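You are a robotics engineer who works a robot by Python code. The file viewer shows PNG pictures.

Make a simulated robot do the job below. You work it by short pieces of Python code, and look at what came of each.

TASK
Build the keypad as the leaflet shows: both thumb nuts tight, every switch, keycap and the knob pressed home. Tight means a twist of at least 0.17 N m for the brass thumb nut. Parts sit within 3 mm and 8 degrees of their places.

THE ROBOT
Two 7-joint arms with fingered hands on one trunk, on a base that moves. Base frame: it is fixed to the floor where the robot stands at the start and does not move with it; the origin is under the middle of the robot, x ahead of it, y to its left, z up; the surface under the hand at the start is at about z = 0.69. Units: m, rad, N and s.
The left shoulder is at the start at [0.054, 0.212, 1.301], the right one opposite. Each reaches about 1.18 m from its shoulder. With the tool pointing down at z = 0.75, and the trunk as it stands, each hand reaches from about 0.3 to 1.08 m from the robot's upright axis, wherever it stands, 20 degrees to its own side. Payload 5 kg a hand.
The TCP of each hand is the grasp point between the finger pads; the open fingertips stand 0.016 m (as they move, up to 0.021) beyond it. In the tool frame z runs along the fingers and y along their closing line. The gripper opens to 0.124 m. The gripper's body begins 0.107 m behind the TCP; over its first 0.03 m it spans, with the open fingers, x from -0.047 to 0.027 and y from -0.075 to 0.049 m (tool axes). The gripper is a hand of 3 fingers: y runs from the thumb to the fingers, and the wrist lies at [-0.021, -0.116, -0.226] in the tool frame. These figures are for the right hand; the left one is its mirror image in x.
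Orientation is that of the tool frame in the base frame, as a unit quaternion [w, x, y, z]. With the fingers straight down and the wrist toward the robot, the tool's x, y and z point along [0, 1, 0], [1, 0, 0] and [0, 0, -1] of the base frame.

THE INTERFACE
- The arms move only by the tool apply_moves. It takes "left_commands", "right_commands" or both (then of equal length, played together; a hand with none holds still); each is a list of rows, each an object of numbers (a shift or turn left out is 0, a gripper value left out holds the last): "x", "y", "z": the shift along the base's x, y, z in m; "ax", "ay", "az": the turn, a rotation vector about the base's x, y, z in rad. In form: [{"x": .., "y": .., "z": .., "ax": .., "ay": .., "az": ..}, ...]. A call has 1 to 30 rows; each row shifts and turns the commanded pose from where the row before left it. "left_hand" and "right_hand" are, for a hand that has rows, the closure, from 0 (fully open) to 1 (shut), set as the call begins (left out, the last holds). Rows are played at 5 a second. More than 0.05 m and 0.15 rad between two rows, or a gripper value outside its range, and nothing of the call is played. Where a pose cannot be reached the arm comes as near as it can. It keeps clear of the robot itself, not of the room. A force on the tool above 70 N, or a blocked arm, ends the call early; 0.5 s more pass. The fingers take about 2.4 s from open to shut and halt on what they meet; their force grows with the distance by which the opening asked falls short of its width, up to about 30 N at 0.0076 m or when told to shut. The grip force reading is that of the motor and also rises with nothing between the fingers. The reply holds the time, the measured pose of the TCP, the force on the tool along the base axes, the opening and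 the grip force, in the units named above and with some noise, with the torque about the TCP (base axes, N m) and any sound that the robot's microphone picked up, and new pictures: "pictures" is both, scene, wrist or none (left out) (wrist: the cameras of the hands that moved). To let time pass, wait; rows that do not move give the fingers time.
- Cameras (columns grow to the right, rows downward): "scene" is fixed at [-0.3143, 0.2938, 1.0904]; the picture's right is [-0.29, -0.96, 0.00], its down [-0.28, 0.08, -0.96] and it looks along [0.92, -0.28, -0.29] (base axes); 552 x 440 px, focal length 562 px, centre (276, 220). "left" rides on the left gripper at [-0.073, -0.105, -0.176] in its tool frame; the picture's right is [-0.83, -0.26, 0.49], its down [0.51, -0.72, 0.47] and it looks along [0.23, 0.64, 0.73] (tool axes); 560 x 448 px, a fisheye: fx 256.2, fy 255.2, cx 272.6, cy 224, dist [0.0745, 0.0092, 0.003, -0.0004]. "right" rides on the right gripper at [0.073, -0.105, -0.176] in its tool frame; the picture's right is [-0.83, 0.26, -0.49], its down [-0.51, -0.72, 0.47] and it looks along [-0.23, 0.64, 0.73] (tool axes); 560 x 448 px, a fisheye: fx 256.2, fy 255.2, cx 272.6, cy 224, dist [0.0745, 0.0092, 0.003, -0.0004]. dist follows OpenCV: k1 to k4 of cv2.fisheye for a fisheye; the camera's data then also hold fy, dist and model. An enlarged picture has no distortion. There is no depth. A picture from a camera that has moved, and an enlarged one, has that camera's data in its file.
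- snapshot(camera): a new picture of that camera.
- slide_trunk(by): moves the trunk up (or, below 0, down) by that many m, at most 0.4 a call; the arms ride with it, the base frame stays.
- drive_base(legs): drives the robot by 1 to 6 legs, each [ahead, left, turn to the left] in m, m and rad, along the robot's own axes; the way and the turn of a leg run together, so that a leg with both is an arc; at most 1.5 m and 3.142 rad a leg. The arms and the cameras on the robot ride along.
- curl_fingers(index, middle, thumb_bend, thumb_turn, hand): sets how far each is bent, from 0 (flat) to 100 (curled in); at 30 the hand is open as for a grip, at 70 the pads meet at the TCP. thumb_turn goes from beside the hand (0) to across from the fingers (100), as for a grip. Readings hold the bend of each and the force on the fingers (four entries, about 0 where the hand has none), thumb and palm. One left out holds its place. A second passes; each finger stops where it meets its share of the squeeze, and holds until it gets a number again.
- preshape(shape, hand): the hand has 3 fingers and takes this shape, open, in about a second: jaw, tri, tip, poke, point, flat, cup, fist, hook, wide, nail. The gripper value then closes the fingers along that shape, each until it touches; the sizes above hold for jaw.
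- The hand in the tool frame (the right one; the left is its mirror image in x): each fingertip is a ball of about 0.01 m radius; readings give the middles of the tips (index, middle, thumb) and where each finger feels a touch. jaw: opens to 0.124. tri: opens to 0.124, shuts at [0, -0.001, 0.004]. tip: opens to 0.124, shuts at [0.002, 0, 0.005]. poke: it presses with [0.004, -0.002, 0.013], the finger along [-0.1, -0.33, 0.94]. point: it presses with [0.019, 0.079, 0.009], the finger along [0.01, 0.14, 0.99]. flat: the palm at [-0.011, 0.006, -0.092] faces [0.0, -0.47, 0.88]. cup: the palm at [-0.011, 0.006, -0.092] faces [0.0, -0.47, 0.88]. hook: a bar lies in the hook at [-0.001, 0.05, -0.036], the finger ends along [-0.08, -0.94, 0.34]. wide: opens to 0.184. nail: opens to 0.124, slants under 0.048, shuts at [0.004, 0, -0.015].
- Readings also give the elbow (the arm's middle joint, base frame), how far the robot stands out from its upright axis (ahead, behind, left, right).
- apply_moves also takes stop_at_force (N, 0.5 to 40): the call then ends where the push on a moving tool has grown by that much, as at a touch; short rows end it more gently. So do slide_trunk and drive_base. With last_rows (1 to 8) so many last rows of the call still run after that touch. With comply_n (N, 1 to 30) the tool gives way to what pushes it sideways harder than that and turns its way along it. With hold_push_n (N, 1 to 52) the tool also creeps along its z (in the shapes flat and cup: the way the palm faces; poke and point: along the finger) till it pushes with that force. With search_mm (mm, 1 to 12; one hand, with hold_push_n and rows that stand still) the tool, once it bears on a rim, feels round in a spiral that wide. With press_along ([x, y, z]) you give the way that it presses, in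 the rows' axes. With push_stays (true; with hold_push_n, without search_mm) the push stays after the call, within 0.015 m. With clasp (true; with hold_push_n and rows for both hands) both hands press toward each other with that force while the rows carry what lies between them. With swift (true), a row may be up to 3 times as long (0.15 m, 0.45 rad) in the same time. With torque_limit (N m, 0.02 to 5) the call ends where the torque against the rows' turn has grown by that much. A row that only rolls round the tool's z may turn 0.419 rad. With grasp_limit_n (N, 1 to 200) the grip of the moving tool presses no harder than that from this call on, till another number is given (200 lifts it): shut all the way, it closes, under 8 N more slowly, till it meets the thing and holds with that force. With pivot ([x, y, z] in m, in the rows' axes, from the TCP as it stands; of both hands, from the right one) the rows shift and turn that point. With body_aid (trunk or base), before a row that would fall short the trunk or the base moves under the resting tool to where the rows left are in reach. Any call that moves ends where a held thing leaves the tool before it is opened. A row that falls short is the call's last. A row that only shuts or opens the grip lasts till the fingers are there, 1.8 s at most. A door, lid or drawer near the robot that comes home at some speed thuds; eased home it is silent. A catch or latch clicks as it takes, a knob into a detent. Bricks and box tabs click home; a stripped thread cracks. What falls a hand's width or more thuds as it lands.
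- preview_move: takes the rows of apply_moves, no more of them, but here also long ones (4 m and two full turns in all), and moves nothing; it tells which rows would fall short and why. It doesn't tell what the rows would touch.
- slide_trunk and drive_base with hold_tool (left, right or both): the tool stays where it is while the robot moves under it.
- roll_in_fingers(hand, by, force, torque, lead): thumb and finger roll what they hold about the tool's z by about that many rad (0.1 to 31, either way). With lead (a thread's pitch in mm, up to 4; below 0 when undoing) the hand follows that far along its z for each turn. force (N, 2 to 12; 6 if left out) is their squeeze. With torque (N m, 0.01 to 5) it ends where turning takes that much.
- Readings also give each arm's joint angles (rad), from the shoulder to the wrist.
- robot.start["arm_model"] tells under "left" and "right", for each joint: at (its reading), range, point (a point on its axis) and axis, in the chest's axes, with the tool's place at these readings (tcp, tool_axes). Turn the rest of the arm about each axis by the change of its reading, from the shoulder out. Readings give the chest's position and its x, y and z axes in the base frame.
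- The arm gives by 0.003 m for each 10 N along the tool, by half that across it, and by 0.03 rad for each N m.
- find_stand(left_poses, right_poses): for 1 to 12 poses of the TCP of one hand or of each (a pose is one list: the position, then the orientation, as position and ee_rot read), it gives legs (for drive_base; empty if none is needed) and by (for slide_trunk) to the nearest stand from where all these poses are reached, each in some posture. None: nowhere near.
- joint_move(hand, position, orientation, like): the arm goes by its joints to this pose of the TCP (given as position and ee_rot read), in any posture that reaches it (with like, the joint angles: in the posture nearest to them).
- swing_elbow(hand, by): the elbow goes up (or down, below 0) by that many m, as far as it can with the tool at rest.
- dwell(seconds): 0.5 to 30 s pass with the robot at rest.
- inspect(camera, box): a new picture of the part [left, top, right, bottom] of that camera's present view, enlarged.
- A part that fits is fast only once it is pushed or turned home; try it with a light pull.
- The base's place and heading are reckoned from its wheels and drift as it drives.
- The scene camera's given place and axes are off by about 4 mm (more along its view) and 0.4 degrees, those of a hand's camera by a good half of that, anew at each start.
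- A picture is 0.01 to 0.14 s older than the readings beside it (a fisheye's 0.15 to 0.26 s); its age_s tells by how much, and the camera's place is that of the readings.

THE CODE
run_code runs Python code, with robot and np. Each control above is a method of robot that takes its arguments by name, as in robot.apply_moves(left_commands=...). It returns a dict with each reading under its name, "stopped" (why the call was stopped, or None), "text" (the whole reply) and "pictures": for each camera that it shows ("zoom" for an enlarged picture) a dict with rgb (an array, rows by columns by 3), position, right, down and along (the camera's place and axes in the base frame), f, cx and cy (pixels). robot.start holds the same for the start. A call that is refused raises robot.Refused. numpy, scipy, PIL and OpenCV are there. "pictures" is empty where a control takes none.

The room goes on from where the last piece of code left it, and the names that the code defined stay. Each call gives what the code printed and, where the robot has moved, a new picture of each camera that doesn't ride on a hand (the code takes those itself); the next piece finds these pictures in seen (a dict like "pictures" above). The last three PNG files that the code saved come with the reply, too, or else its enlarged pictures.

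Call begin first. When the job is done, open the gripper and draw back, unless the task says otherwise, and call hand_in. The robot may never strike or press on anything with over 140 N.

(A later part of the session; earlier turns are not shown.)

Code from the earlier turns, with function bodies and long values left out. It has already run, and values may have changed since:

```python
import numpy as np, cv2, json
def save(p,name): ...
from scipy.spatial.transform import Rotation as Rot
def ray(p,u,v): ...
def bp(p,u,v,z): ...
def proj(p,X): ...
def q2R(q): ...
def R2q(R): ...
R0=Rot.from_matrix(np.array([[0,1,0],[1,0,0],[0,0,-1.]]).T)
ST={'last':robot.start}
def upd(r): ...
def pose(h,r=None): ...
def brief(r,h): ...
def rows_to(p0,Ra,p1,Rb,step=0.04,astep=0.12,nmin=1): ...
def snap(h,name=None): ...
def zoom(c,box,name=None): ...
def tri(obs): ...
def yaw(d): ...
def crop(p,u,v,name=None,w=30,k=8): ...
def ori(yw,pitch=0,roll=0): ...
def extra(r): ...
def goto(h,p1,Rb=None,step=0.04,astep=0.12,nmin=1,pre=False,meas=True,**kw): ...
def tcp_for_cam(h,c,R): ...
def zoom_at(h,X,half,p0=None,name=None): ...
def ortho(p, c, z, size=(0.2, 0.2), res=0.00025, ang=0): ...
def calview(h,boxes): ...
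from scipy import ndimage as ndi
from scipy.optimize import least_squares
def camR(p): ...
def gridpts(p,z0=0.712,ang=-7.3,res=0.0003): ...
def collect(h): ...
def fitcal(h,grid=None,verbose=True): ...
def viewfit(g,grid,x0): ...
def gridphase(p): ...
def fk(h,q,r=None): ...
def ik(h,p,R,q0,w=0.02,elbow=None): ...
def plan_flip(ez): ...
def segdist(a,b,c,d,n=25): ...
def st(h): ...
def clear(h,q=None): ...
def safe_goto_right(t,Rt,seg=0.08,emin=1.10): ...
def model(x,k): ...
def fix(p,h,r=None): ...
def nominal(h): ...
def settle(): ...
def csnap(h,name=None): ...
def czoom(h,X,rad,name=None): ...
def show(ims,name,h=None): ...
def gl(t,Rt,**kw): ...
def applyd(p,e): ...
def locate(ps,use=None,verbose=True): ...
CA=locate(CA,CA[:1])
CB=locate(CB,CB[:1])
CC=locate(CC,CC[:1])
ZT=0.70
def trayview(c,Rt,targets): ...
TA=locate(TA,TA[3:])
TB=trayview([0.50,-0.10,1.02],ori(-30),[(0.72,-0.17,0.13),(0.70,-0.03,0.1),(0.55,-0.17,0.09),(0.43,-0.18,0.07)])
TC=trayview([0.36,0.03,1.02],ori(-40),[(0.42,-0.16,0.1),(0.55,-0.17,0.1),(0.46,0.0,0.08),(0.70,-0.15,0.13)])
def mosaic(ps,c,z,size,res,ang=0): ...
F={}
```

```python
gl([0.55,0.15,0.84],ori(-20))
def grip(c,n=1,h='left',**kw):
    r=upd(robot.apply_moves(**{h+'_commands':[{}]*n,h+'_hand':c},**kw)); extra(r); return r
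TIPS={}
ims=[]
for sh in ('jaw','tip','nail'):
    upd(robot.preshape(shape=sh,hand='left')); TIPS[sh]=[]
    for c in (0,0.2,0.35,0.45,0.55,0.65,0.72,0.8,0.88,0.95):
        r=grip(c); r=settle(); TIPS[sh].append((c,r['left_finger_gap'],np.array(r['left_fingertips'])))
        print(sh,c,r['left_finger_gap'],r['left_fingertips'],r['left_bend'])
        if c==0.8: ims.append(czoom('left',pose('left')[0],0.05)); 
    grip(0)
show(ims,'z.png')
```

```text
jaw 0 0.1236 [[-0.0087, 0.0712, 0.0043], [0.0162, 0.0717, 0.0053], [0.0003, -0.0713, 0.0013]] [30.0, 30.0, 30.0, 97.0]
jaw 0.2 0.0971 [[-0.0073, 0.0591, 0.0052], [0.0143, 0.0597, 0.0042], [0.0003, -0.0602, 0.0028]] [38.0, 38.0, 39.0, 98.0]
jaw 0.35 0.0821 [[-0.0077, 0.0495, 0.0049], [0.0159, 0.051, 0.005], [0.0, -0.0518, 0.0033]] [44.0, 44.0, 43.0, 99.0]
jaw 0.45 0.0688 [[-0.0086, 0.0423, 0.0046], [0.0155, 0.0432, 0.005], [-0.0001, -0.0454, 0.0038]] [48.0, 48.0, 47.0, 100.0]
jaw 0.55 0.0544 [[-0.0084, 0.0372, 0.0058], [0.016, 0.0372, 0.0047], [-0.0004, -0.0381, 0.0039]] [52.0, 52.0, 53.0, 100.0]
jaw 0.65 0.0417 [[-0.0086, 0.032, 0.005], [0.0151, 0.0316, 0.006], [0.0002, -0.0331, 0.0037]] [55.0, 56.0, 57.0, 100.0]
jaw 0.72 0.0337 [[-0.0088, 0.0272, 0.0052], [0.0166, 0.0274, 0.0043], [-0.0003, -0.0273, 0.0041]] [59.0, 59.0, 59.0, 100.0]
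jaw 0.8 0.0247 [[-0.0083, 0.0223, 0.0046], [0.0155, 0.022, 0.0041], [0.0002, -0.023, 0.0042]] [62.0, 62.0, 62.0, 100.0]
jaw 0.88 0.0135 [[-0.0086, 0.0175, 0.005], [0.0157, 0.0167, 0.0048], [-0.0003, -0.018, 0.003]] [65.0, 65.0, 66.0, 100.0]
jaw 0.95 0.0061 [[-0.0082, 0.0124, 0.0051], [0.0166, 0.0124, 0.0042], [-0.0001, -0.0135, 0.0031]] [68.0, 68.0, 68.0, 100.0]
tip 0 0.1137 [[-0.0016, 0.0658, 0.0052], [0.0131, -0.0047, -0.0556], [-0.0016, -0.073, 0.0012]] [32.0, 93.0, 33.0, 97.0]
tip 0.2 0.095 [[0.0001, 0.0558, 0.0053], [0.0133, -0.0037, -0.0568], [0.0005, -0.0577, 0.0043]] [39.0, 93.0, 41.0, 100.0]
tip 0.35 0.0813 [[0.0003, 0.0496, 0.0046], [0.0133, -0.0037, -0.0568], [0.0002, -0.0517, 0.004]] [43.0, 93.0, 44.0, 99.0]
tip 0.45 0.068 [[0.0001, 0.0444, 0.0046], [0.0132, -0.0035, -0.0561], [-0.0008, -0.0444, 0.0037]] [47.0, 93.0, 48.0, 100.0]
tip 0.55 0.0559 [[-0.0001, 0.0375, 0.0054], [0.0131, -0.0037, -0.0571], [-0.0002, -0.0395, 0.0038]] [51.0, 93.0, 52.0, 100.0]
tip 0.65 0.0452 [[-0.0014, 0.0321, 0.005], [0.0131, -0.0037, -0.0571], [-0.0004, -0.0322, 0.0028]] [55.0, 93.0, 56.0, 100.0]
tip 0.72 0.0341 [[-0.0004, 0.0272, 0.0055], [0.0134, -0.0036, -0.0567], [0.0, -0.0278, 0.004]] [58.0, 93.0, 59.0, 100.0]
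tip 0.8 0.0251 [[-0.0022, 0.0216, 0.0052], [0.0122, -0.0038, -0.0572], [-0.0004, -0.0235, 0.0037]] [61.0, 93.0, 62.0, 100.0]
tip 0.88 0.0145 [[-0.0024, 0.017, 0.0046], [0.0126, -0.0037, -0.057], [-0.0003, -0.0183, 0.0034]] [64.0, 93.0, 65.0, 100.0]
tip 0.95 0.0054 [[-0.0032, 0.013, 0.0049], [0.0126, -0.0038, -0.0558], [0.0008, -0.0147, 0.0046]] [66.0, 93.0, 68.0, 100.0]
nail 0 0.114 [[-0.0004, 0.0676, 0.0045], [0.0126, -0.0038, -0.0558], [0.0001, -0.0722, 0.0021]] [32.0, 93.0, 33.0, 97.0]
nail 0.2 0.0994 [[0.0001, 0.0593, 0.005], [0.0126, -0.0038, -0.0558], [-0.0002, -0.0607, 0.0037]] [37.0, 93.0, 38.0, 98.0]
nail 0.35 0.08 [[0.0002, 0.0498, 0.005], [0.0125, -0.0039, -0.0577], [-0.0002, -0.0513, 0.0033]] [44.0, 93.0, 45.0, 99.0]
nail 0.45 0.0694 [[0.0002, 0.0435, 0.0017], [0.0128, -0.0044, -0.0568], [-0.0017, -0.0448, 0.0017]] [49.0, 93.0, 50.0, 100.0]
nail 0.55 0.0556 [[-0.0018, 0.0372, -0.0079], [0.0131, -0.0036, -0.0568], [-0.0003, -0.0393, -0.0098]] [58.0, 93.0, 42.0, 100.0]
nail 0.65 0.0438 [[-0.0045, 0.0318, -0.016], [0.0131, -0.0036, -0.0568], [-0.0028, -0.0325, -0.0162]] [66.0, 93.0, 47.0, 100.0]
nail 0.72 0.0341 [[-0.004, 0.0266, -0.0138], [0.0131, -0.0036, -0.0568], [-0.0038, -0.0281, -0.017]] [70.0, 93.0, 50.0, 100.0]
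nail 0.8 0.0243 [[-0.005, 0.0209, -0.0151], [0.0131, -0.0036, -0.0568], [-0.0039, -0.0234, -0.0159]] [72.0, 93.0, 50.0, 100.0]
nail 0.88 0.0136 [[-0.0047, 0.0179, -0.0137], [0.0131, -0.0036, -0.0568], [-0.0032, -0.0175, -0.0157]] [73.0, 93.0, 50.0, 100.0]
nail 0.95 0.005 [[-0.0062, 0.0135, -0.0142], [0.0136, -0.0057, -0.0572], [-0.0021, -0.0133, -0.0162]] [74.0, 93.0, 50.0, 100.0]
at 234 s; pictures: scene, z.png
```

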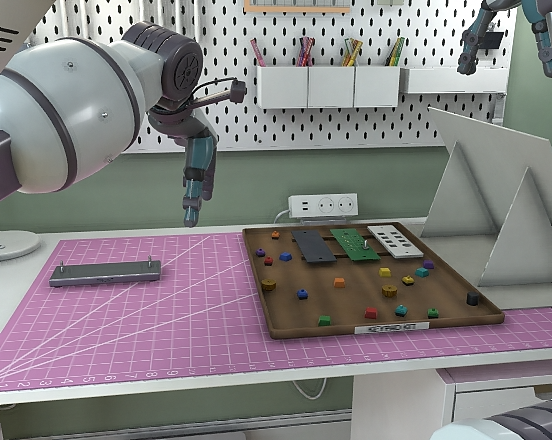

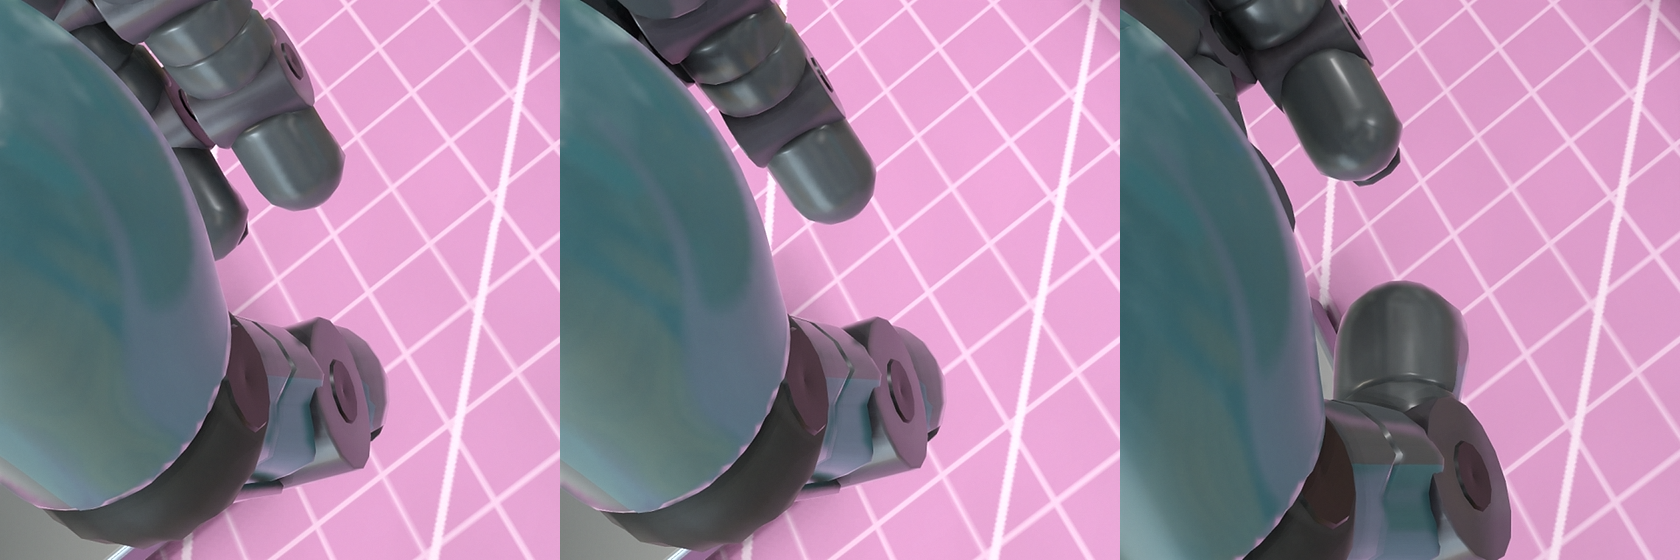

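```python
upd(robot.preshape(shape='jaw',hand='left')); r=grip(0.485); r=settle(); print(r['left_finger_gap'],r['left_fingertips'])
padC=np.array([0.6597,-0.0891,0.7048]); Rp=ori(-99.3)
gl([padC[0],padC[1]+0.05,0.82],Rp); r=gl([padC[0],padC[1],0.745],Rp); settle(); st('left')
a=czoom('left',padC,0.10); b=czoom('left',padC+[-0.01,-0.03,0],0.04); s=zoom('scene',[260,190,400,290])
show([a,b,s],'z.png')
```

```text
0.0642 [[-0.008, 0.0421, 0.0048], [0.0145, 0.0421, 0.0043], [0.0003, -0.043, 0.004]]
left t 241.9 p [ 0.6599 -0.09    0.7439] rv [  0.1   0.3 -99.2] F [-0.3, 0.3, -1.0] T [0.04, -0.02, 0.0] gap 0.0642 gf 0.0 stop None
   elbow [0.3809, 0.3259, 0.9687] [1.091, 0.3, -0.969, 1.396, 1.265, -1.258, -0.986] {'stand': [0.39, 0.34], 'lampR': [0.56, 0.56], 'lampL': [0.36, 0.36]}
at 242 s; pictures: scene, z.png
```

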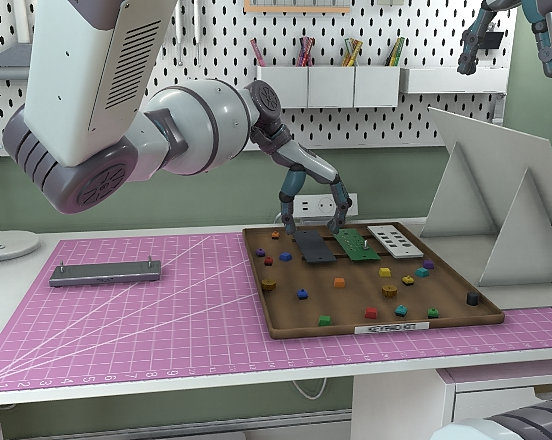

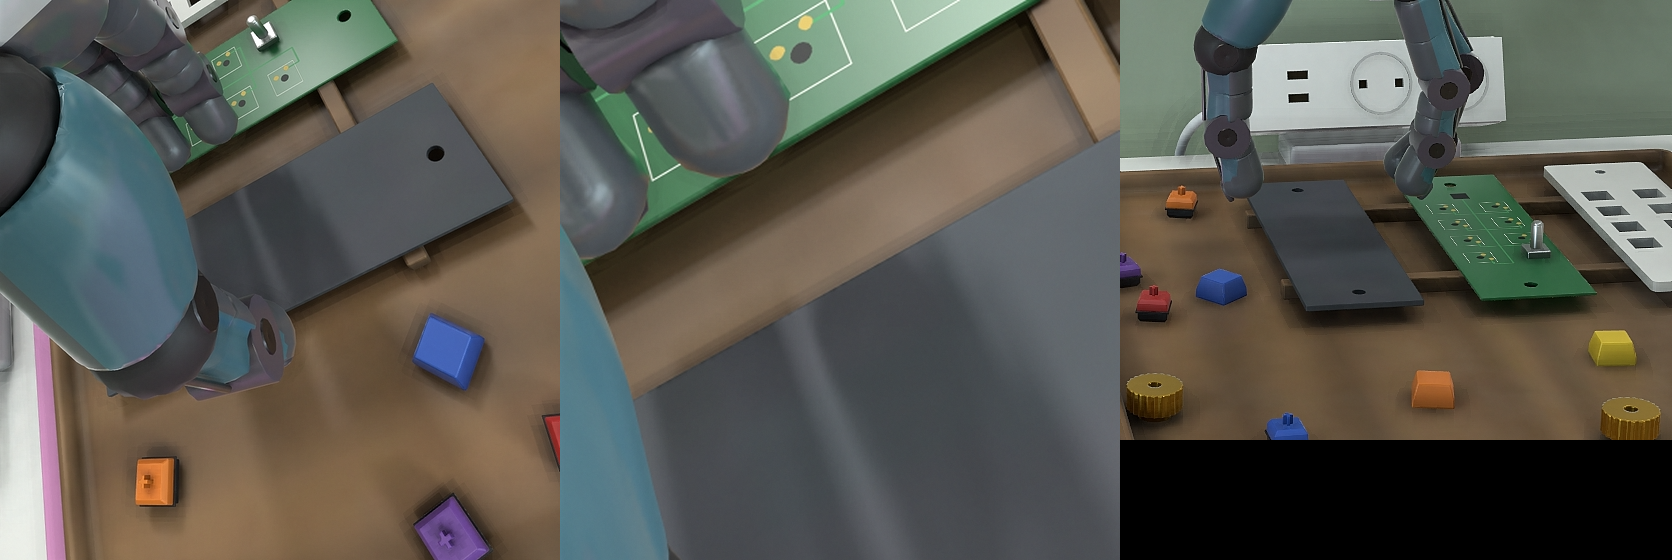

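```python
def draw(p,polys,col=(255,0,0),img=None,closed=True):
    im=np.ascontiguousarray(p['rgb'].copy()) if img is None else img
    for P in polys:
        uv=proj(p,np.array(P))-0.5
        if len(uv)==1: cv2.drawMarker(im,tuple(int(round(a)) for a in uv[0]),col,cv2.MARKER_CROSS,9,1)
        else: cv2.polylines(im,[np.round(uv*16).astype(np.int32)],closed,col,1,cv2.LINE_AA,4)
    return im
def circ(c,r,n=40,nrm=(0,0,1)):
    nrm=np.array(nrm,float);nrm/=np.linalg.norm(nrm); a=np.cross(nrm,[1,0.01,0.02]);a/=np.linalg.norm(a);b=np.cross(nrm,a)
    t=np.linspace(0,2*np.pi,n,endpoint=False)[:,None]; return np.array(c)+r*(a*np.cos(t)+b*np.sin(t))
def tipballs(p,h='left'):
    T=p['tcp']+p['Rt'].apply(ST['last'][h+'_fingertips']); return [circ(t,0.01,nrm=t-p['position']) for t in T]
def rel(h,d,n=1,rv=(0,0,0),hold=0,**kw):
    d=np.array(d,float)/n; rv=np.array(rv,float)/n
    rows=[dict(x=d[0],y=d[1],z=d[2],ax=rv[0],ay=rv[1],az=rv[2])]*n+[{}]*hold
    r=upd(robot.apply_moves(**{h+'_commands':rows},**kw)); extra(r); return r
print(bp(a,436,153,0.7050))
im=draw(b,tipballs(b))
r=rel('left',[0,0,-0.022],4); brief(r,'left')
r=rel('left',[0,0,-0.018],18,stop_at_force=3); brief(r,'left'); r=settle(); brief(r,'left'); print(r['left_finger forces'],r['left_fingertips'])
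b2=czoom('left',padC+[-0.01,-0.03,0],0.04); s=zoom('scene',[275,205,365,275])
show([im,draw(b2,tipballs(b2)),s],'z.png')
```

```text
[ 0.5837 -0.0781  0.705 ]
left t 243.1 p [ 0.6607 -0.0891  0.7227] rv [  0.1   0.3 -99.2] F [-0.4, 0.2, 1.0] T [0.0, 0.03, 0.0] gap 0.0642 gf 0.1 stop None
  ! stopped in row 12 (left hand): the force on the tool changed by as much as was asked; the commanded pose now lies on the row's line, as far along as the tool got
left t 246.1 p [ 0.6625 -0.0878  0.7139] rv [  0.    0.2 -99.2] F [-0.2, 0.1, 1.2] T [-0.07, 0.03, -0.02] gap 0.0641 gf 0.0 stop stopped in row 12 (left hand): the force on the tool changed by as much as was asked; the commanded pose now lies on the row's line, as far along as the tool got
left t 246.6 p [ 0.6623 -0.0873  0.7122] rv [  0.    0.2 -99.2] F [0.2, -0.3, 1.6] T [-0.01, 0.0, 0.02] gap 0.0645 gf 0.0 stop None
[1.3, 0.0, 0.1, 0.0, 0.6, 0.0] [[-0.0077, 0.041, 0.0056], [0.0145, 0.0421, 0.0043], [0.0003, -0.043, 0.004]]
at 247 s; pictures: scene, z.png
```

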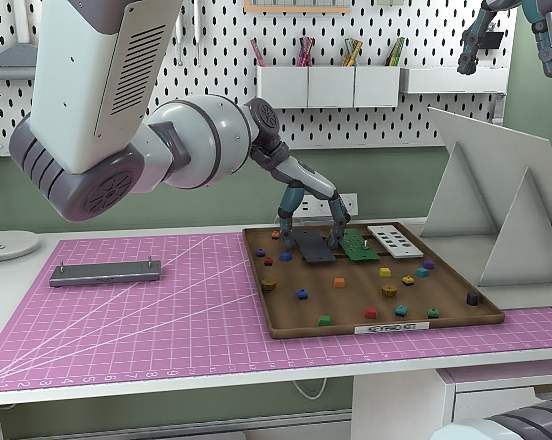

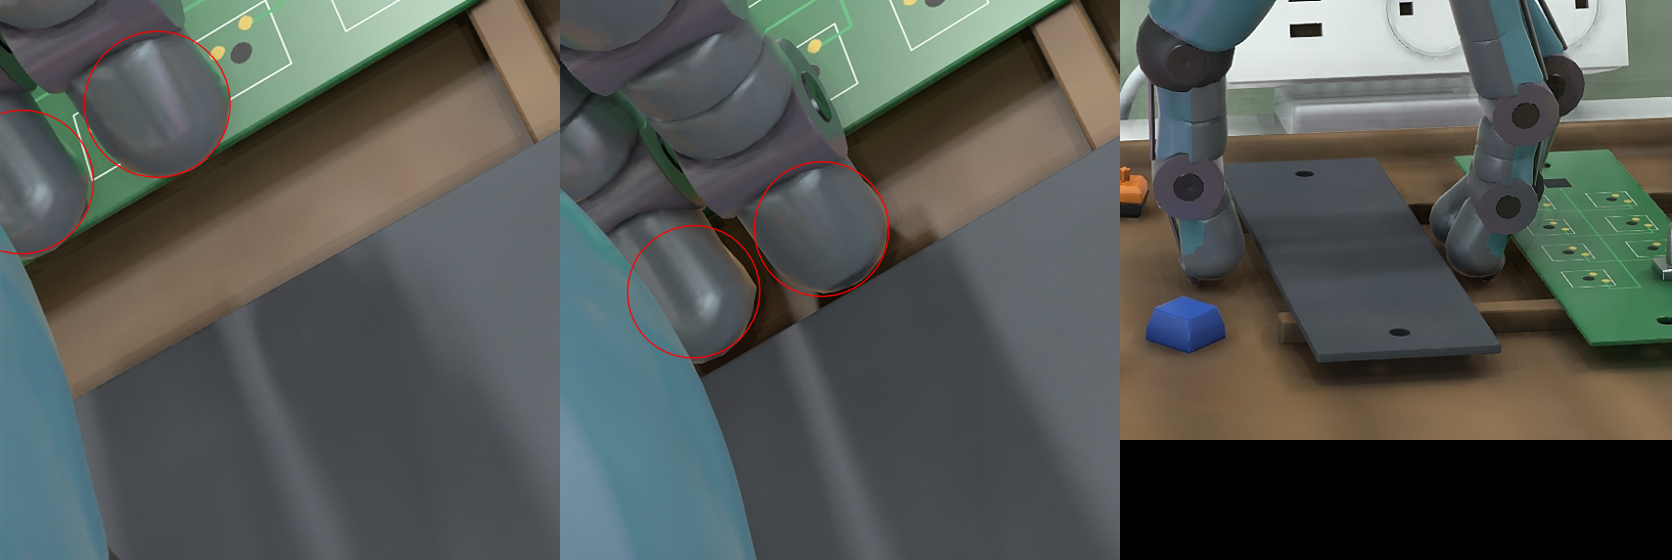

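```python
r=grip(0.75,3,grasp_limit_n=8); r=settle(); brief(r,'left'); print(r['left_finger forces'],r['left_fingertips'])
g0=czoom('left',padC+[-0.04,0,0],0.07)
r=rel('left',[0,0,0.02],5); r=settle(); brief(r,'left'); print(r['left_finger forces'],r['left_fingertips'])
g1=czoom('left',padC+[-0.04,0,0.02],0.07); s=zoom('scene',[275,200,365,270])
show([g0,g1,s],'z.png')
```

```text
left t 248.4 p [ 0.6608 -0.088   0.7132] rv [  0.1   0.3 -99.2] F [-0.3, -0.5, 1.6] T [0.03, -0.05, 0.02] gap 0.0507 gf 7.7 stop None
[5.2, 3.1, 0.0, 0.0, 7.5, 0.1] [[-0.0092, 0.0345, 0.0051], [0.016, 0.0354, 0.0056], [-0.0003, -0.037, 0.004]]
left t 250.3 p [ 0.6606 -0.09    0.732 ] rv [  0.    0.2 -99.2] F [-0.4, 0.0, 0.0] T [-0.03, -0.01, -0.02] gap 0.0507 gf 8.1 stop None
[4.8, 2.7, 0.0, 0.0, 7.1, 0.0] [[-0.0092, 0.0345, 0.0051], [0.016, 0.0354, 0.0056], [-0.0003, -0.037, 0.004]]
at 250 s; pictures: scene, z.png
```

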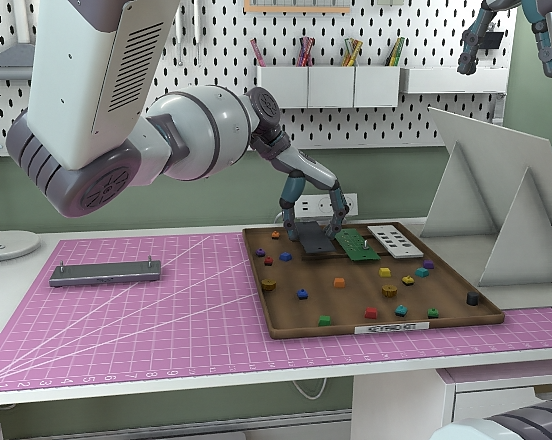

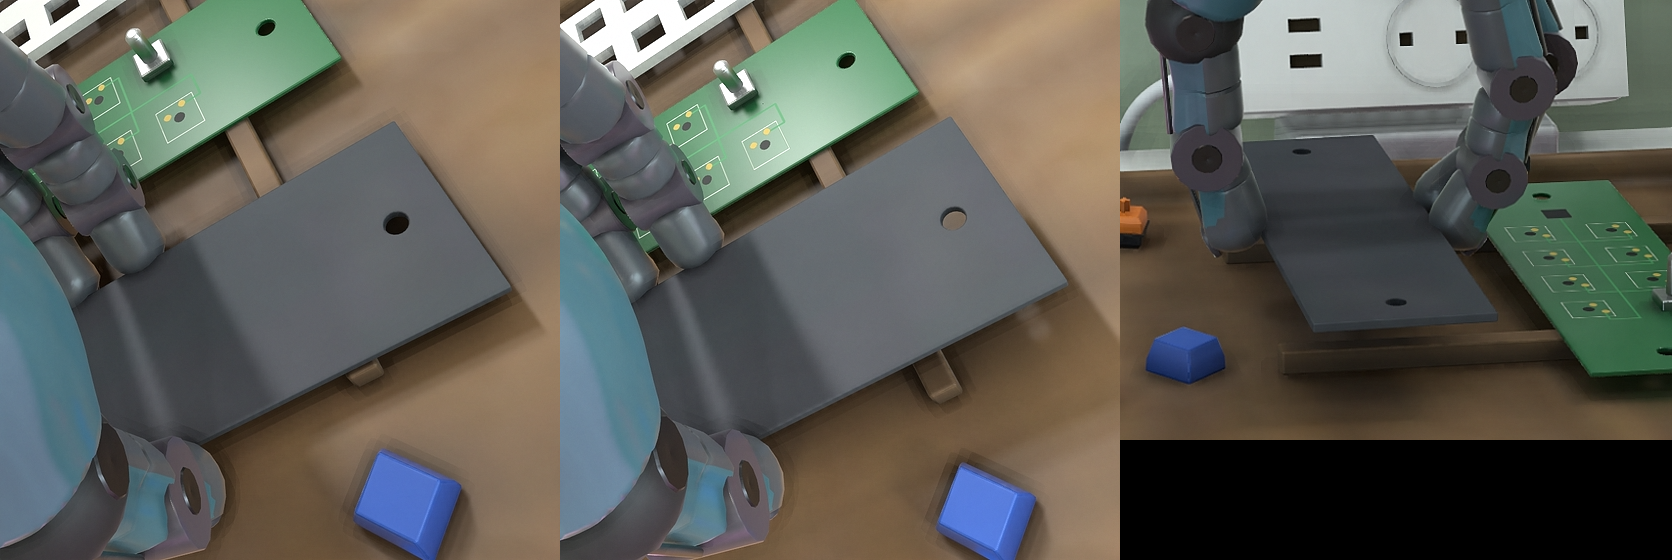

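```python
def sample(img,uv):
    return np.stack([ndi.map_coordinates(img[...,c],[uv[...,1]-0.5,uv[...,0]-0.5],order=1,mode='nearest') for c in range(3)],-1)
def find_edges(p,P,T,w=6,thr=2.0,sig=0.8,pol=None):
    # P: 3D points, T: tangents; returns image points of the strongest edge along the normal
    uv=proj(p,P); t=proj(p,P+T*1e-4)-uv; t/=np.linalg.norm(t,axis=1)[:,None]; n=np.stack([-t[:,1],t[:,0]],1)
    img=ndi.gaussian_filter(p['rgb'].astype(np.float32),(sig,sig,0)); s=np.arange(-w,w+0.01,0.25)
    prof=np.mean([sample(img,uv[:,None]+s[None,:,None]*n[:,None]+k*t[:,None]) for k in(-1.5,0,1.5)],0)
    G=np.gradient(prof,0.25,axis=1); g=np.linalg.norm(G,axis=2) if pol is None else G@np.array(pol,float)
    i=g.argmax(1); H,W=img.shape[:2]
    ok=(g.max(1)>thr)&(i>0)&(i<len(s)-1)&(uv[:,0]>w)&(uv[:,0]<W-w)&(uv[:,1]>w)&(uv[:,1]<H-w)
    off=np.zeros(len(P))
    for k in range(len(P)):
        a,b=max(0,i[k]-4),min(len(s),i[k]+5); ww=np.maximum(g[k,a:b]-0.6*g[k,i[k]],0); off[k]=(ww@s[a:b])/max(ww.sum(),1e-9)
    return uv+off[:,None]*n,n,ok
def seg(a,b,n=20,trim=0.05):
    a,b=np.array(a,float),np.array(b,float); s=np.linspace(trim,1-trim,n)[:,None]
    return a+(b-a)*s,np.tile((b-a)/np.linalg.norm(b-a),(n,1))
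def arc(c,r,n=30,a0=0,a1=360):
    t=np.radians(np.linspace(a0,a1,n,endpoint=False)); return np.array(c)+r*np.stack([np.cos(t),np.sin(t),0*t],1),np.stack([-np.sin(t),np.cos(t),0*t],1)
def fit_line(p,a,b,w=6,pol=None):
    P,T=seg(a,b,40); uv,n,ok=find_edges(p,P,T,w,pol=pol); X=np.array([bp(p,u,v,a[2]) for u,v in uv[ok]])[:,:2]
    d=T[0,:2]; nn=np.array([-d[1],d[0]]); s=(X-a[:2])@d; e=(X-a[:2])@nn
    k=least_squares(lambda k:(k[0]*s+k[1]-e)*1000,[0,np.median(e)],loss='cauchy',f_scale=0.05).x
    return np.degrees(np.arctan2(d[1],d[0])+k[0]),(k[1]+k[0]*s.mean())*1000,np.median(np.abs(k[0]*s+k[1]-e))*1000,int(ok.sum())
def fit_circle(p,c,r,w=6,a0=0,a1=360,pol=None,fixr=False):
    c=np.array(c,float)
    for it,ww in enumerate((w,max(2,w/2))):
        P,T=arc(c,r,48,a0,a1); uv,n,ok=find_edges(p,P,T,ww,pol=pol); X=np.array([bp(p,u,v,c[2]) for u,v in uv[ok]])[:,:2]
        r0=r; sol=least_squares(lambda k:np.append((np.linalg.norm(X-k[:2],axis=1)-k[2])*1000,(k[2]-r0)*(1e5 if fixr else 0)),[c[0],c[1],r],loss='cauchy',f_scale=0.06,x_scale=0.001)
        c[:2]=sol.x[:2]; r=sol.x[2]
    return c,r,np.median(np.abs(sol.fun))
def frame(c,yawd):
    R=Rot.from_euler('z',yawd,degrees=True); c=np.array(c,float)
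    return lambda *v: c+R.apply(np.array(v,float)/1000)
print(bp(CC[2],292,223,0.7296),bp(CB[2],266,214,0.7296))
K=frame([0.6430,0.3018,0.708],-7.7)
for nm,p in (('CB',CB[0]),('CC',CC[0]),('CA',CA[0])):
    print(nm,fit_line(p,K(31,-80,0),K(31,80 if nm=='CC' else 20,0)),fit_line(p,K(-31,-80,0),K(-31,80 if nm!='CA' else 0,0)))
h0=fit_circle(g0,bp(g0,397,222,0.705),0.0032); print(h0, g0['Rt'].inv().apply(h0[0]-g0['tcp']))
Pd=frame(h0[0],-9.3)
print(fit_line(g0,Pd(-10,-28,0),Pd(60,-28,0)),fit_line(g0,Pd(-10,28,0),Pd(60,28,0)),fit_line(g0,Pd(-14,-26,0),Pd(-14,26,0)))
hT=g0['Rt'].inv().apply(h0[0]-g0['tcp']); X=g1['tcp']+g1['Rt'].apply(hT); h1=fit_circle(g1,X,0.0032); print(h1,(h1[0]-X)*1000)
Pd=frame(h1[0],-9.3)
print(fit_line(g1,Pd(-10,-28,0),Pd(60,-28,0)),fit_line(g1,Pd(-10,28,0),Pd(60,28,0)),fit_line(g1,Pd(-14,-26,0),Pd(-14,26,0)))
print(np.degrees((g1['Rt']*R0.inv()).as_rotvec()))
```

```text
[0.6536 0.374  0.7296] [0.6532 0.3741 0.7296]
CB (np.float64(82.14200246031184), np.float64(1.2361544413284278), np.float64(0.0144301438255184), 40) (np.float64(82.18856803584795), np.float64(-0.1895846298030039), np.float64(0.02865449215695424), 40)
CC (np.float64(82.22488576878051), np.float64(1.023541087425413), np.float64(0.03899204369960216), 40) (np.float64(82.22151136500972), np.float64(-0.24631588902223517), np.float64(0.0282579111279882), 40)
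CA (np.float64(82.231124192845), np.float64(1.2110905394859992), np.float64(0.0224436987747963), 40) (np.float64(82.31621115478507), np.float64(-0.06240826209366986), np.float64(0.005699030542420309), 40)
(array([ 0.5851, -0.0748,  0.705 ]), np.float64(0.00321383936404718), np.float64(0.026502359225683784)) [-0.0768 -0.0007  0.0078]
(np.float64(-9.301275335213838), np.float64(-0.10852345080876445), np.float64(0.018873485091432336), 40) (np.float64(-9.31713042069954), np.float64(1.1986105874786421), np.float64(0.00789642251053141), 40) (np.float64(80.59615866352583), np.float64(0.03556262033505461), np.float64(0.027747508682759766), 40)
(array([ 0.5851, -0.0763,  0.7245]), np.float64(0.0033373111544675285), np.float64(0.019714360298945945)) [-0.0939  0.2504  0.    ]
(np.float64(-9.075869713607798), np.float64(-0.28136085264186866), np.float64(0.035951194485266236), 26) (np.float64(-9.101585651703891), np.float64(1.2831389161186966), np.float64(0.004850457920803743), 40) (np.float64(80.61964676806568), np.float64(0.016188263285073695), np.float64(0.014176682470129811), 40)
[  0.       0.1842 -99.1752]
at 250 s; pictures: none, as the robot has not moved
```

```python
SR=np.array([0.6330,0.2276,0.7296]); KY=-7.78
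holeT=g1['Rt'].inv().apply(h1[0]-g1['tcp']); print(holeT)
Rk=ori(-7.87); tgt=SR-Rk.apply(holeT); print(tgt)
gl([0.655,-0.085,0.80],Rp,step=0.02); gl([0.65,0.15,0.80],ori(-40)); gl([tgt[0],tgt[1],0.78],Rk); 
r=goto('left',[tgt[0],tgt[1],0.746],Rk,step=0.01); settle(); st('left')
def look_plate(name='z.png'):
    pos,Rt=pose('left'); H=pos+Rt.apply(holeT)
    w=czoom('left',[0.585,0.22,0.70],0.09); n=czoom('left',H+[0,0.02,0],0.05)
    w,n=locate([w,n],[w])
    H=n['tcp']+n['Rt'].apply(holeT); hc=fit_circle(n,H,0.0032); H=hc[0]
    Pd=frame(H,KY+90); l1=fit_line(n,Pd(-10,-28,0),Pd(50,-28,0),w=10); l2=fit_line(n,Pd(-10,28,0),Pd(50,28,0),w=10)
    print('hole',hc,'err mm',((H-SR)*1000).round(2),'yaw',np.round(l1,2),np.round(l2,2),'tcp',n['tcp'],np.degrees((n['Rt']*R0.inv()).as_rotvec()))
    s=zoom('scene',[40,235,175,300])
    show([w,draw(n,[circ(H,hc[1]),circ(SR,0.0025)]),s],name); return H
H=look_plate()
```

```text
[-0.0769 -0.0009  0.0078]
[0.6444 0.3037 0.7374]
left t 257.8 p [0.6473 0.3027 0.744 ] rv [-0.1  0.2 -7.7] F [-0.8, -0.1, 0.2] T [0.03, 0.01, 0.01] gap 0.0507 gf 7.5 stop None
   elbow [0.142, 0.5419, 0.9649] [0.524, 0.791, -0.435, 1.887, 0.517, -1.052, 0.456] {'stand': [0.68, 0.67], 'lampR': [0.84, 0.84], 'lampL': [0.4, 0.4]}
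locate 587 [-0.    0.7   0.17  0.33 -0.15 -0.87] 0.1
hole (array([0.6356, 0.2278, 0.7366]), np.float64(0.0032893222099304835), np.float64(0.015733178096904825)) err mm [2.63 0.2  7.04] yaw [82.35 -0.4   0.01 40.  ] [82.28  1.16  0.   40.  ] tcp [0.6472 0.3037 0.7444] [-0.0615  0.2359 -7.7537]
at 258 s; pictures: scene, z.png
```

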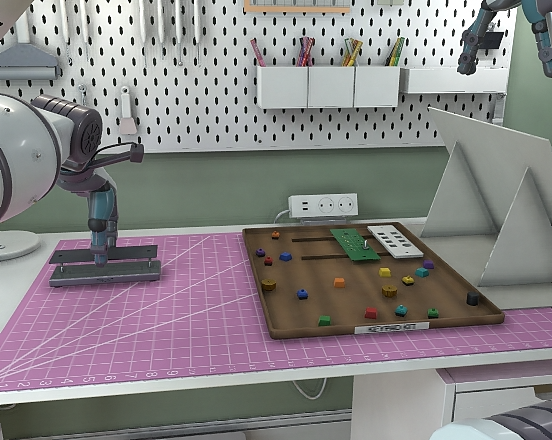

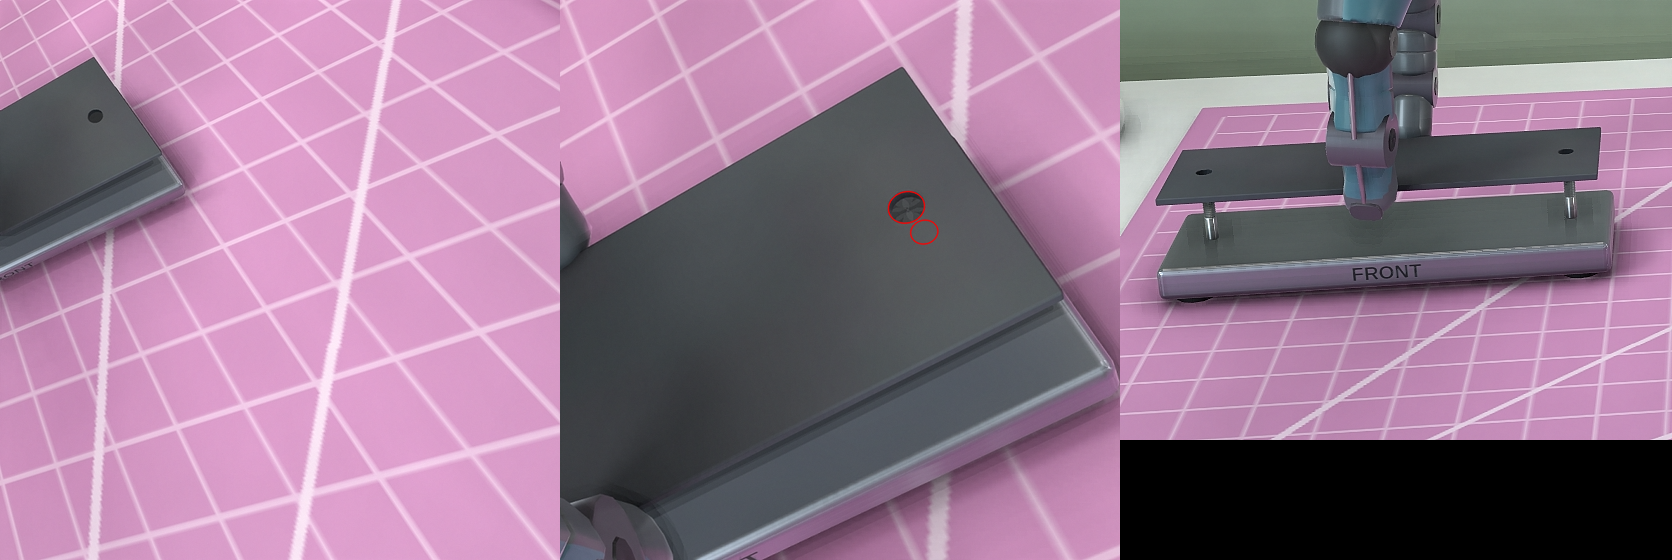

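```python
e=SR-H; rel('left',[e[0],e[1],-0.002],2,hold=2); settle(); H=look_plate()
```

```text
locate 591 [-0.11 -0.01  0.71  0.19 -0.24 -0.97] 0.1
hole (array([0.6335, 0.2274, 0.7332]), np.float64(0.003214649224264424), np.float64(0.017940926368347192)) err mm [ 0.47 -0.16  3.64] yaw [82.35 -0.31  0.   40.  ] [82.28  1.25  0.   40.  ] tcp [0.6449 0.3034 0.741 ] [-0.0691  0.2304 -7.7594]
at 259 s; pictures: scene, z.png
```

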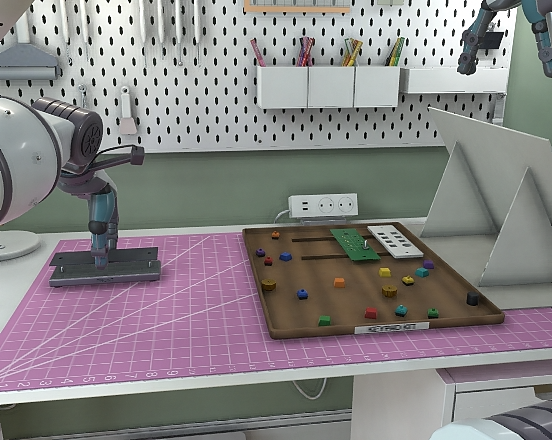

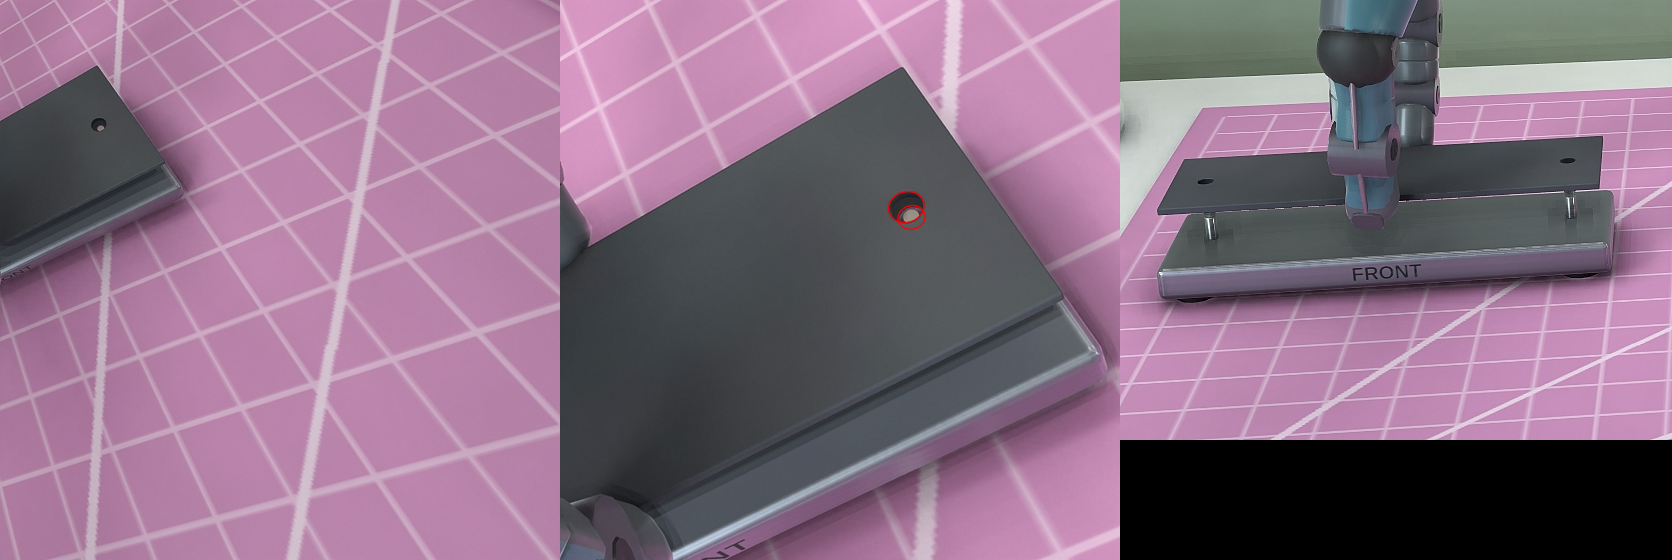

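```python
r=rel('left',[-0.0003,0,-0.007],7,stop_at_force=3); brief(r,'left'); settle(); H=look_plate()
```

```text
left t 261.0 p [0.6446 0.3024 0.7345] rv [-0.1  0.2 -7.7] F [-0.8, 0.0, 0.1] T [-0.03, -0.02, -0.01] gap 0.0507 gf 8.3 stop None
locate 604 [-0.34 -0.02  0.26  0.23 -0.25 -0.86] 0.1
hole (array([0.6337, 0.2274, 0.7271]), np.float64(0.002352035702884937), np.float64(0.10249885655828601)) err mm [ 0.7  -0.17 -2.51] yaw [82.33 -0.31  0.01 40.  ] [82.27  1.27  0.   40.  ] tcp [0.6451 0.3033 0.7348] [-0.0669  0.2299 -7.7527]
at 262 s; pictures: scene, z.png
```

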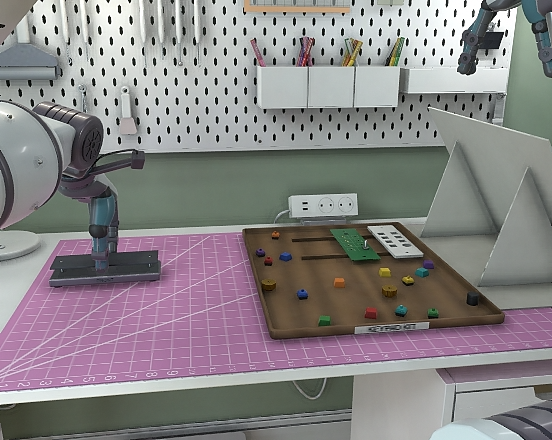

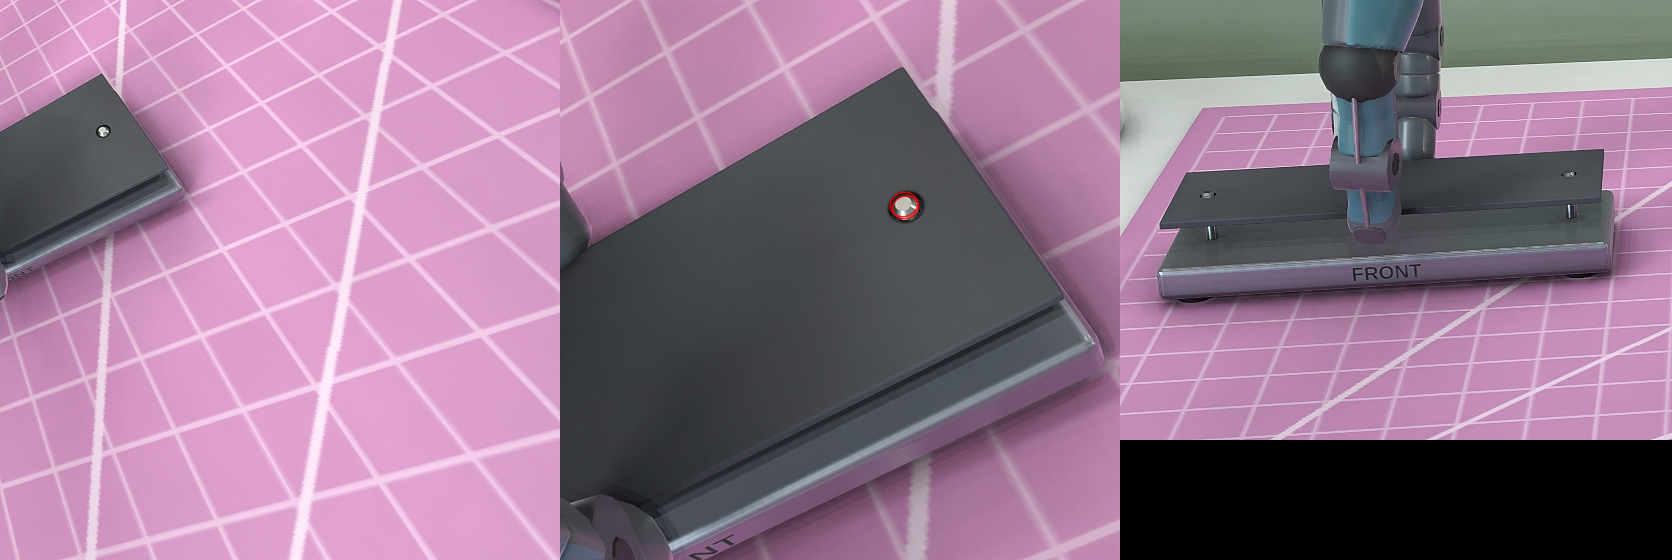

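```python
r=rel('left',[0,0,-0.019],19,stop_at_force=3); brief(r,'left'); r=settle(); brief(r,'left'); print(r['left_finger forces'])
s0=zoom('scene',[40,235,175,300])
r=grip(0.42,3); r=settle(); brief(r,'left')
r=rel('left',[0,0,0.06],4); settle()
s=zoom('scene',[40,235,175,300]); w=czoom('left',[0.64,0.27,0.71],0.09)
show([s0,s,w],'z.png')
```

```text
! stopped in row 16 (left hand): the force on the tool changed by as much as was asked; the commanded pose now lies on the row's line, as far along as the tool got
left t 265.2 p [0.6453 0.3027 0.7227] rv [-0.2  0.2 -7.7] F [-0.3, 0.6, 1.6] T [0.02, -0.03, 0.0] gap 0.0508 gf 8.1 stop stopped in row 16 (left hand): the force on the tool changed by as much as was asked; the commanded pose now lies on the row's line, as far along as the tool got
left t 265.7 p [0.6453 0.3027 0.7227] rv [-0.2  0.2 -7.7] F [0.3, 1.0, 1.0] T [0.04, -0.06, -0.02] gap 0.0508 gf 7.9 stop None
[4.6, 3.8, 0.0, 0.0, 6.5, 0.0]
left t 268.0 p [0.6453 0.3027 0.7225] rv [-0.1  0.2 -7.7] F [0.6, -0.5, -0.4] T [-0.03, 0.0, 0.0] gap 0.0693 gf 0.1 stop None
at 270 s; pictures: scene, z.png
```

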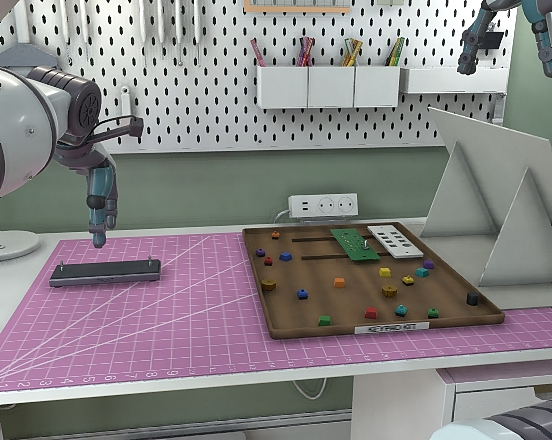

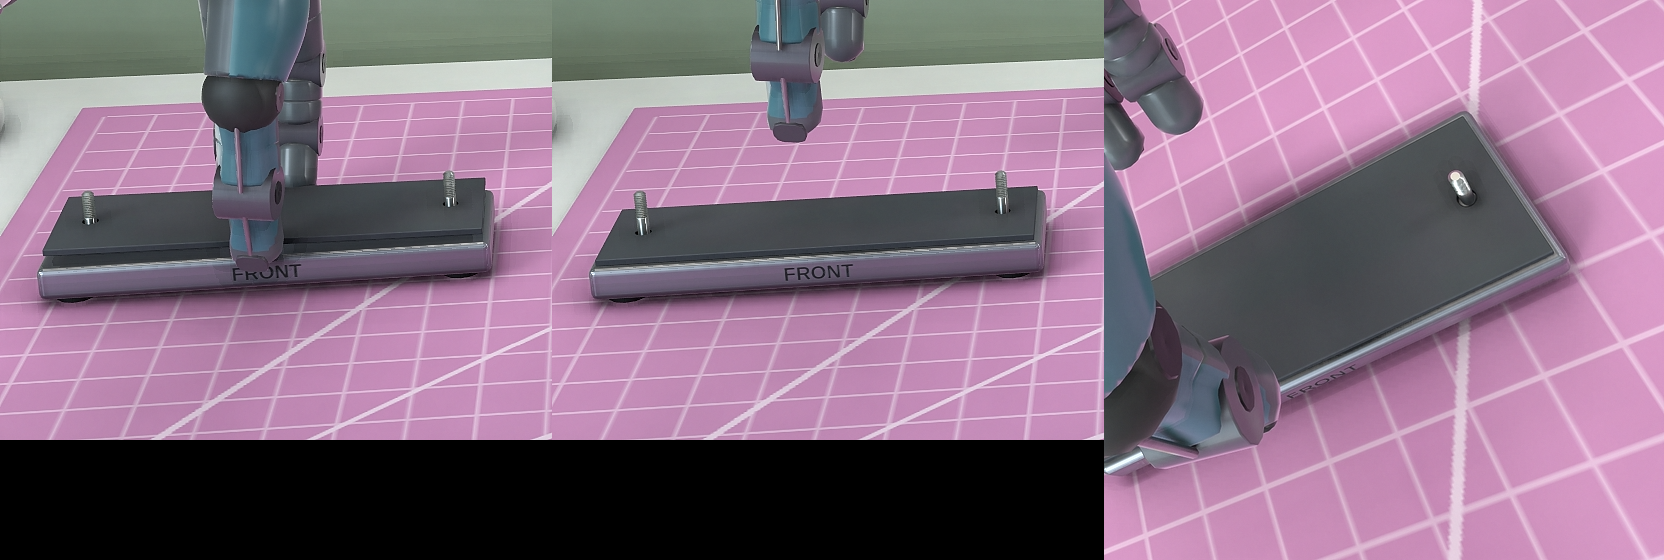

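```python
grip(0.485)
pcbC=np.array([0.648,-0.1729,0.7035]); Rp=ori(-99.3)
gl([0.65,0.15,0.81],ori(-45)); gl([pcbC[0],pcbC[1]+0.02,0.80],Rp); r=gl([pcbC[0],pcbC[1],0.742],Rp); settle(); st('left'); print(r['left_fingertips'])
def plate_check(C,zt,r0=0.0032,name='z.png'):
    a=czoom('left',C+[-0.04,0.005,0],0.07); N=frame([C[0],C[1],zt],-9.3)(-74.5,0,0)
    hc=fit_circle(a,N,r0,w=14); Cn=frame(hc[0],-9.3)(74.5,0,0)
    print('hole',hc,'centre',Cn,'centre-tcp mm',((Cn-a['tcp'])*1000).round(1))
    s=zoom('scene',[320,195,440,285]); show([draw(a,tipballs(a)+[circ(hc[0],hc[1])]),s],name); return Cn-a['tcp']
d=plate_check(pcbC,0.7035)
```

```text
left t 276.9 p [ 0.6467 -0.1748  0.7425] rv [ -0.1   0.1 -99.1] F [-0.8, -0.2, -0.4] T [-0.03, -0.02, 0.01] gap 0.0637 gf 0.1 stop None
   elbow [0.3893, 0.2613, 0.96] [1.1, 0.171, -1.002, 1.335, 1.192, -1.23, -0.92] {'stand': [0.3, 0.26], 'lampR': [0.5, 0.5], 'lampL': [0.37, 0.39]}
[[-0.0098, 0.0419, 0.0056], [0.0165, 0.0412, 0.0059], [-0.0005, -0.0418, 0.0038]]
hole (array([ 0.5729, -0.1612,  0.7035]), np.float64(0.003486061896416446), np.float64(0.030421739373143967)) centre [ 0.6464 -0.1732  0.7035] centre-tcp mm [ -1.2   1.3 -39. ]
at 277 s; pictures: scene, z.png
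```

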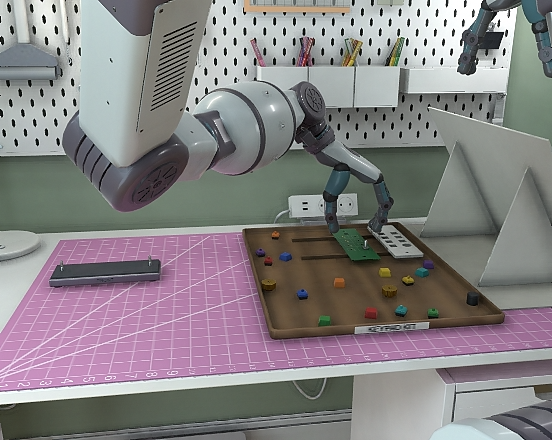

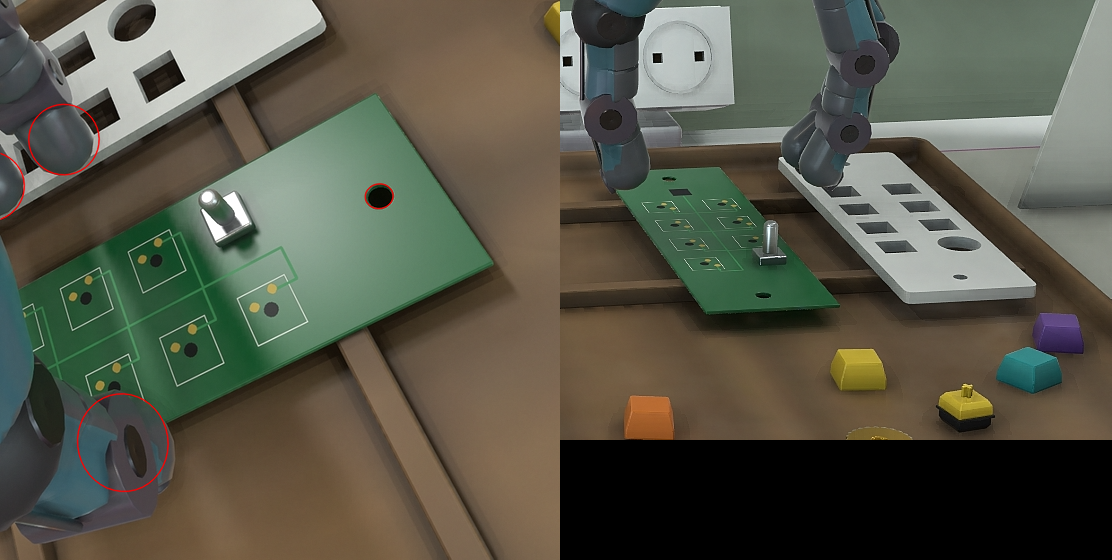

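```python
r=rel('left',[d[0]-0.001,d[1]+0.0005,-0.020],4); brief(r,'left')
r=rel('left',[0,0,-0.014],14,stop_at_force=3); r=settle(); brief(r,'left'); print(r['left_finger forces'],r['left_fingertips'])
d=plate_check(pcbC,0.7035)
```

```text
left t 278.1 p [ 0.6466 -0.1712  0.7208] rv [ -0.1   0.1 -99.1] F [0.3, 0.4, 1.0] T [0.0, 0.0, -0.01] gap 0.0637 gf 0.1 stop None
  ! stopped in row 11 (left hand): the force on the tool changed by as much as was asked; the commanded pose now lies on the row's line, as far along as the tool got
left t 281.4 p [ 0.6447 -0.1701  0.7134] rv [ -0.1   0.1 -99.1] F [-0.3, 0.6, 0.7] T [0.02, 0.03, 0.02] gap 0.0642 gf 0.0 stop None
[0.0, 0.0, 0.0, 0.1, 0.4, 0.0] [[-0.0098, 0.0419, 0.0056], [0.0159, 0.0416, 0.0051], [-0.0005, -0.0428, 0.0042]]
hole (array([ 0.5729, -0.1608,  0.7035]), np.float64(0.0035212389718480945), np.float64(0.024613631932822195)) centre [ 0.6464 -0.1728  0.7035] centre-tcp mm [ 1.6 -2.9 -9.2]
at 281 s; pictures: scene, z.png
```

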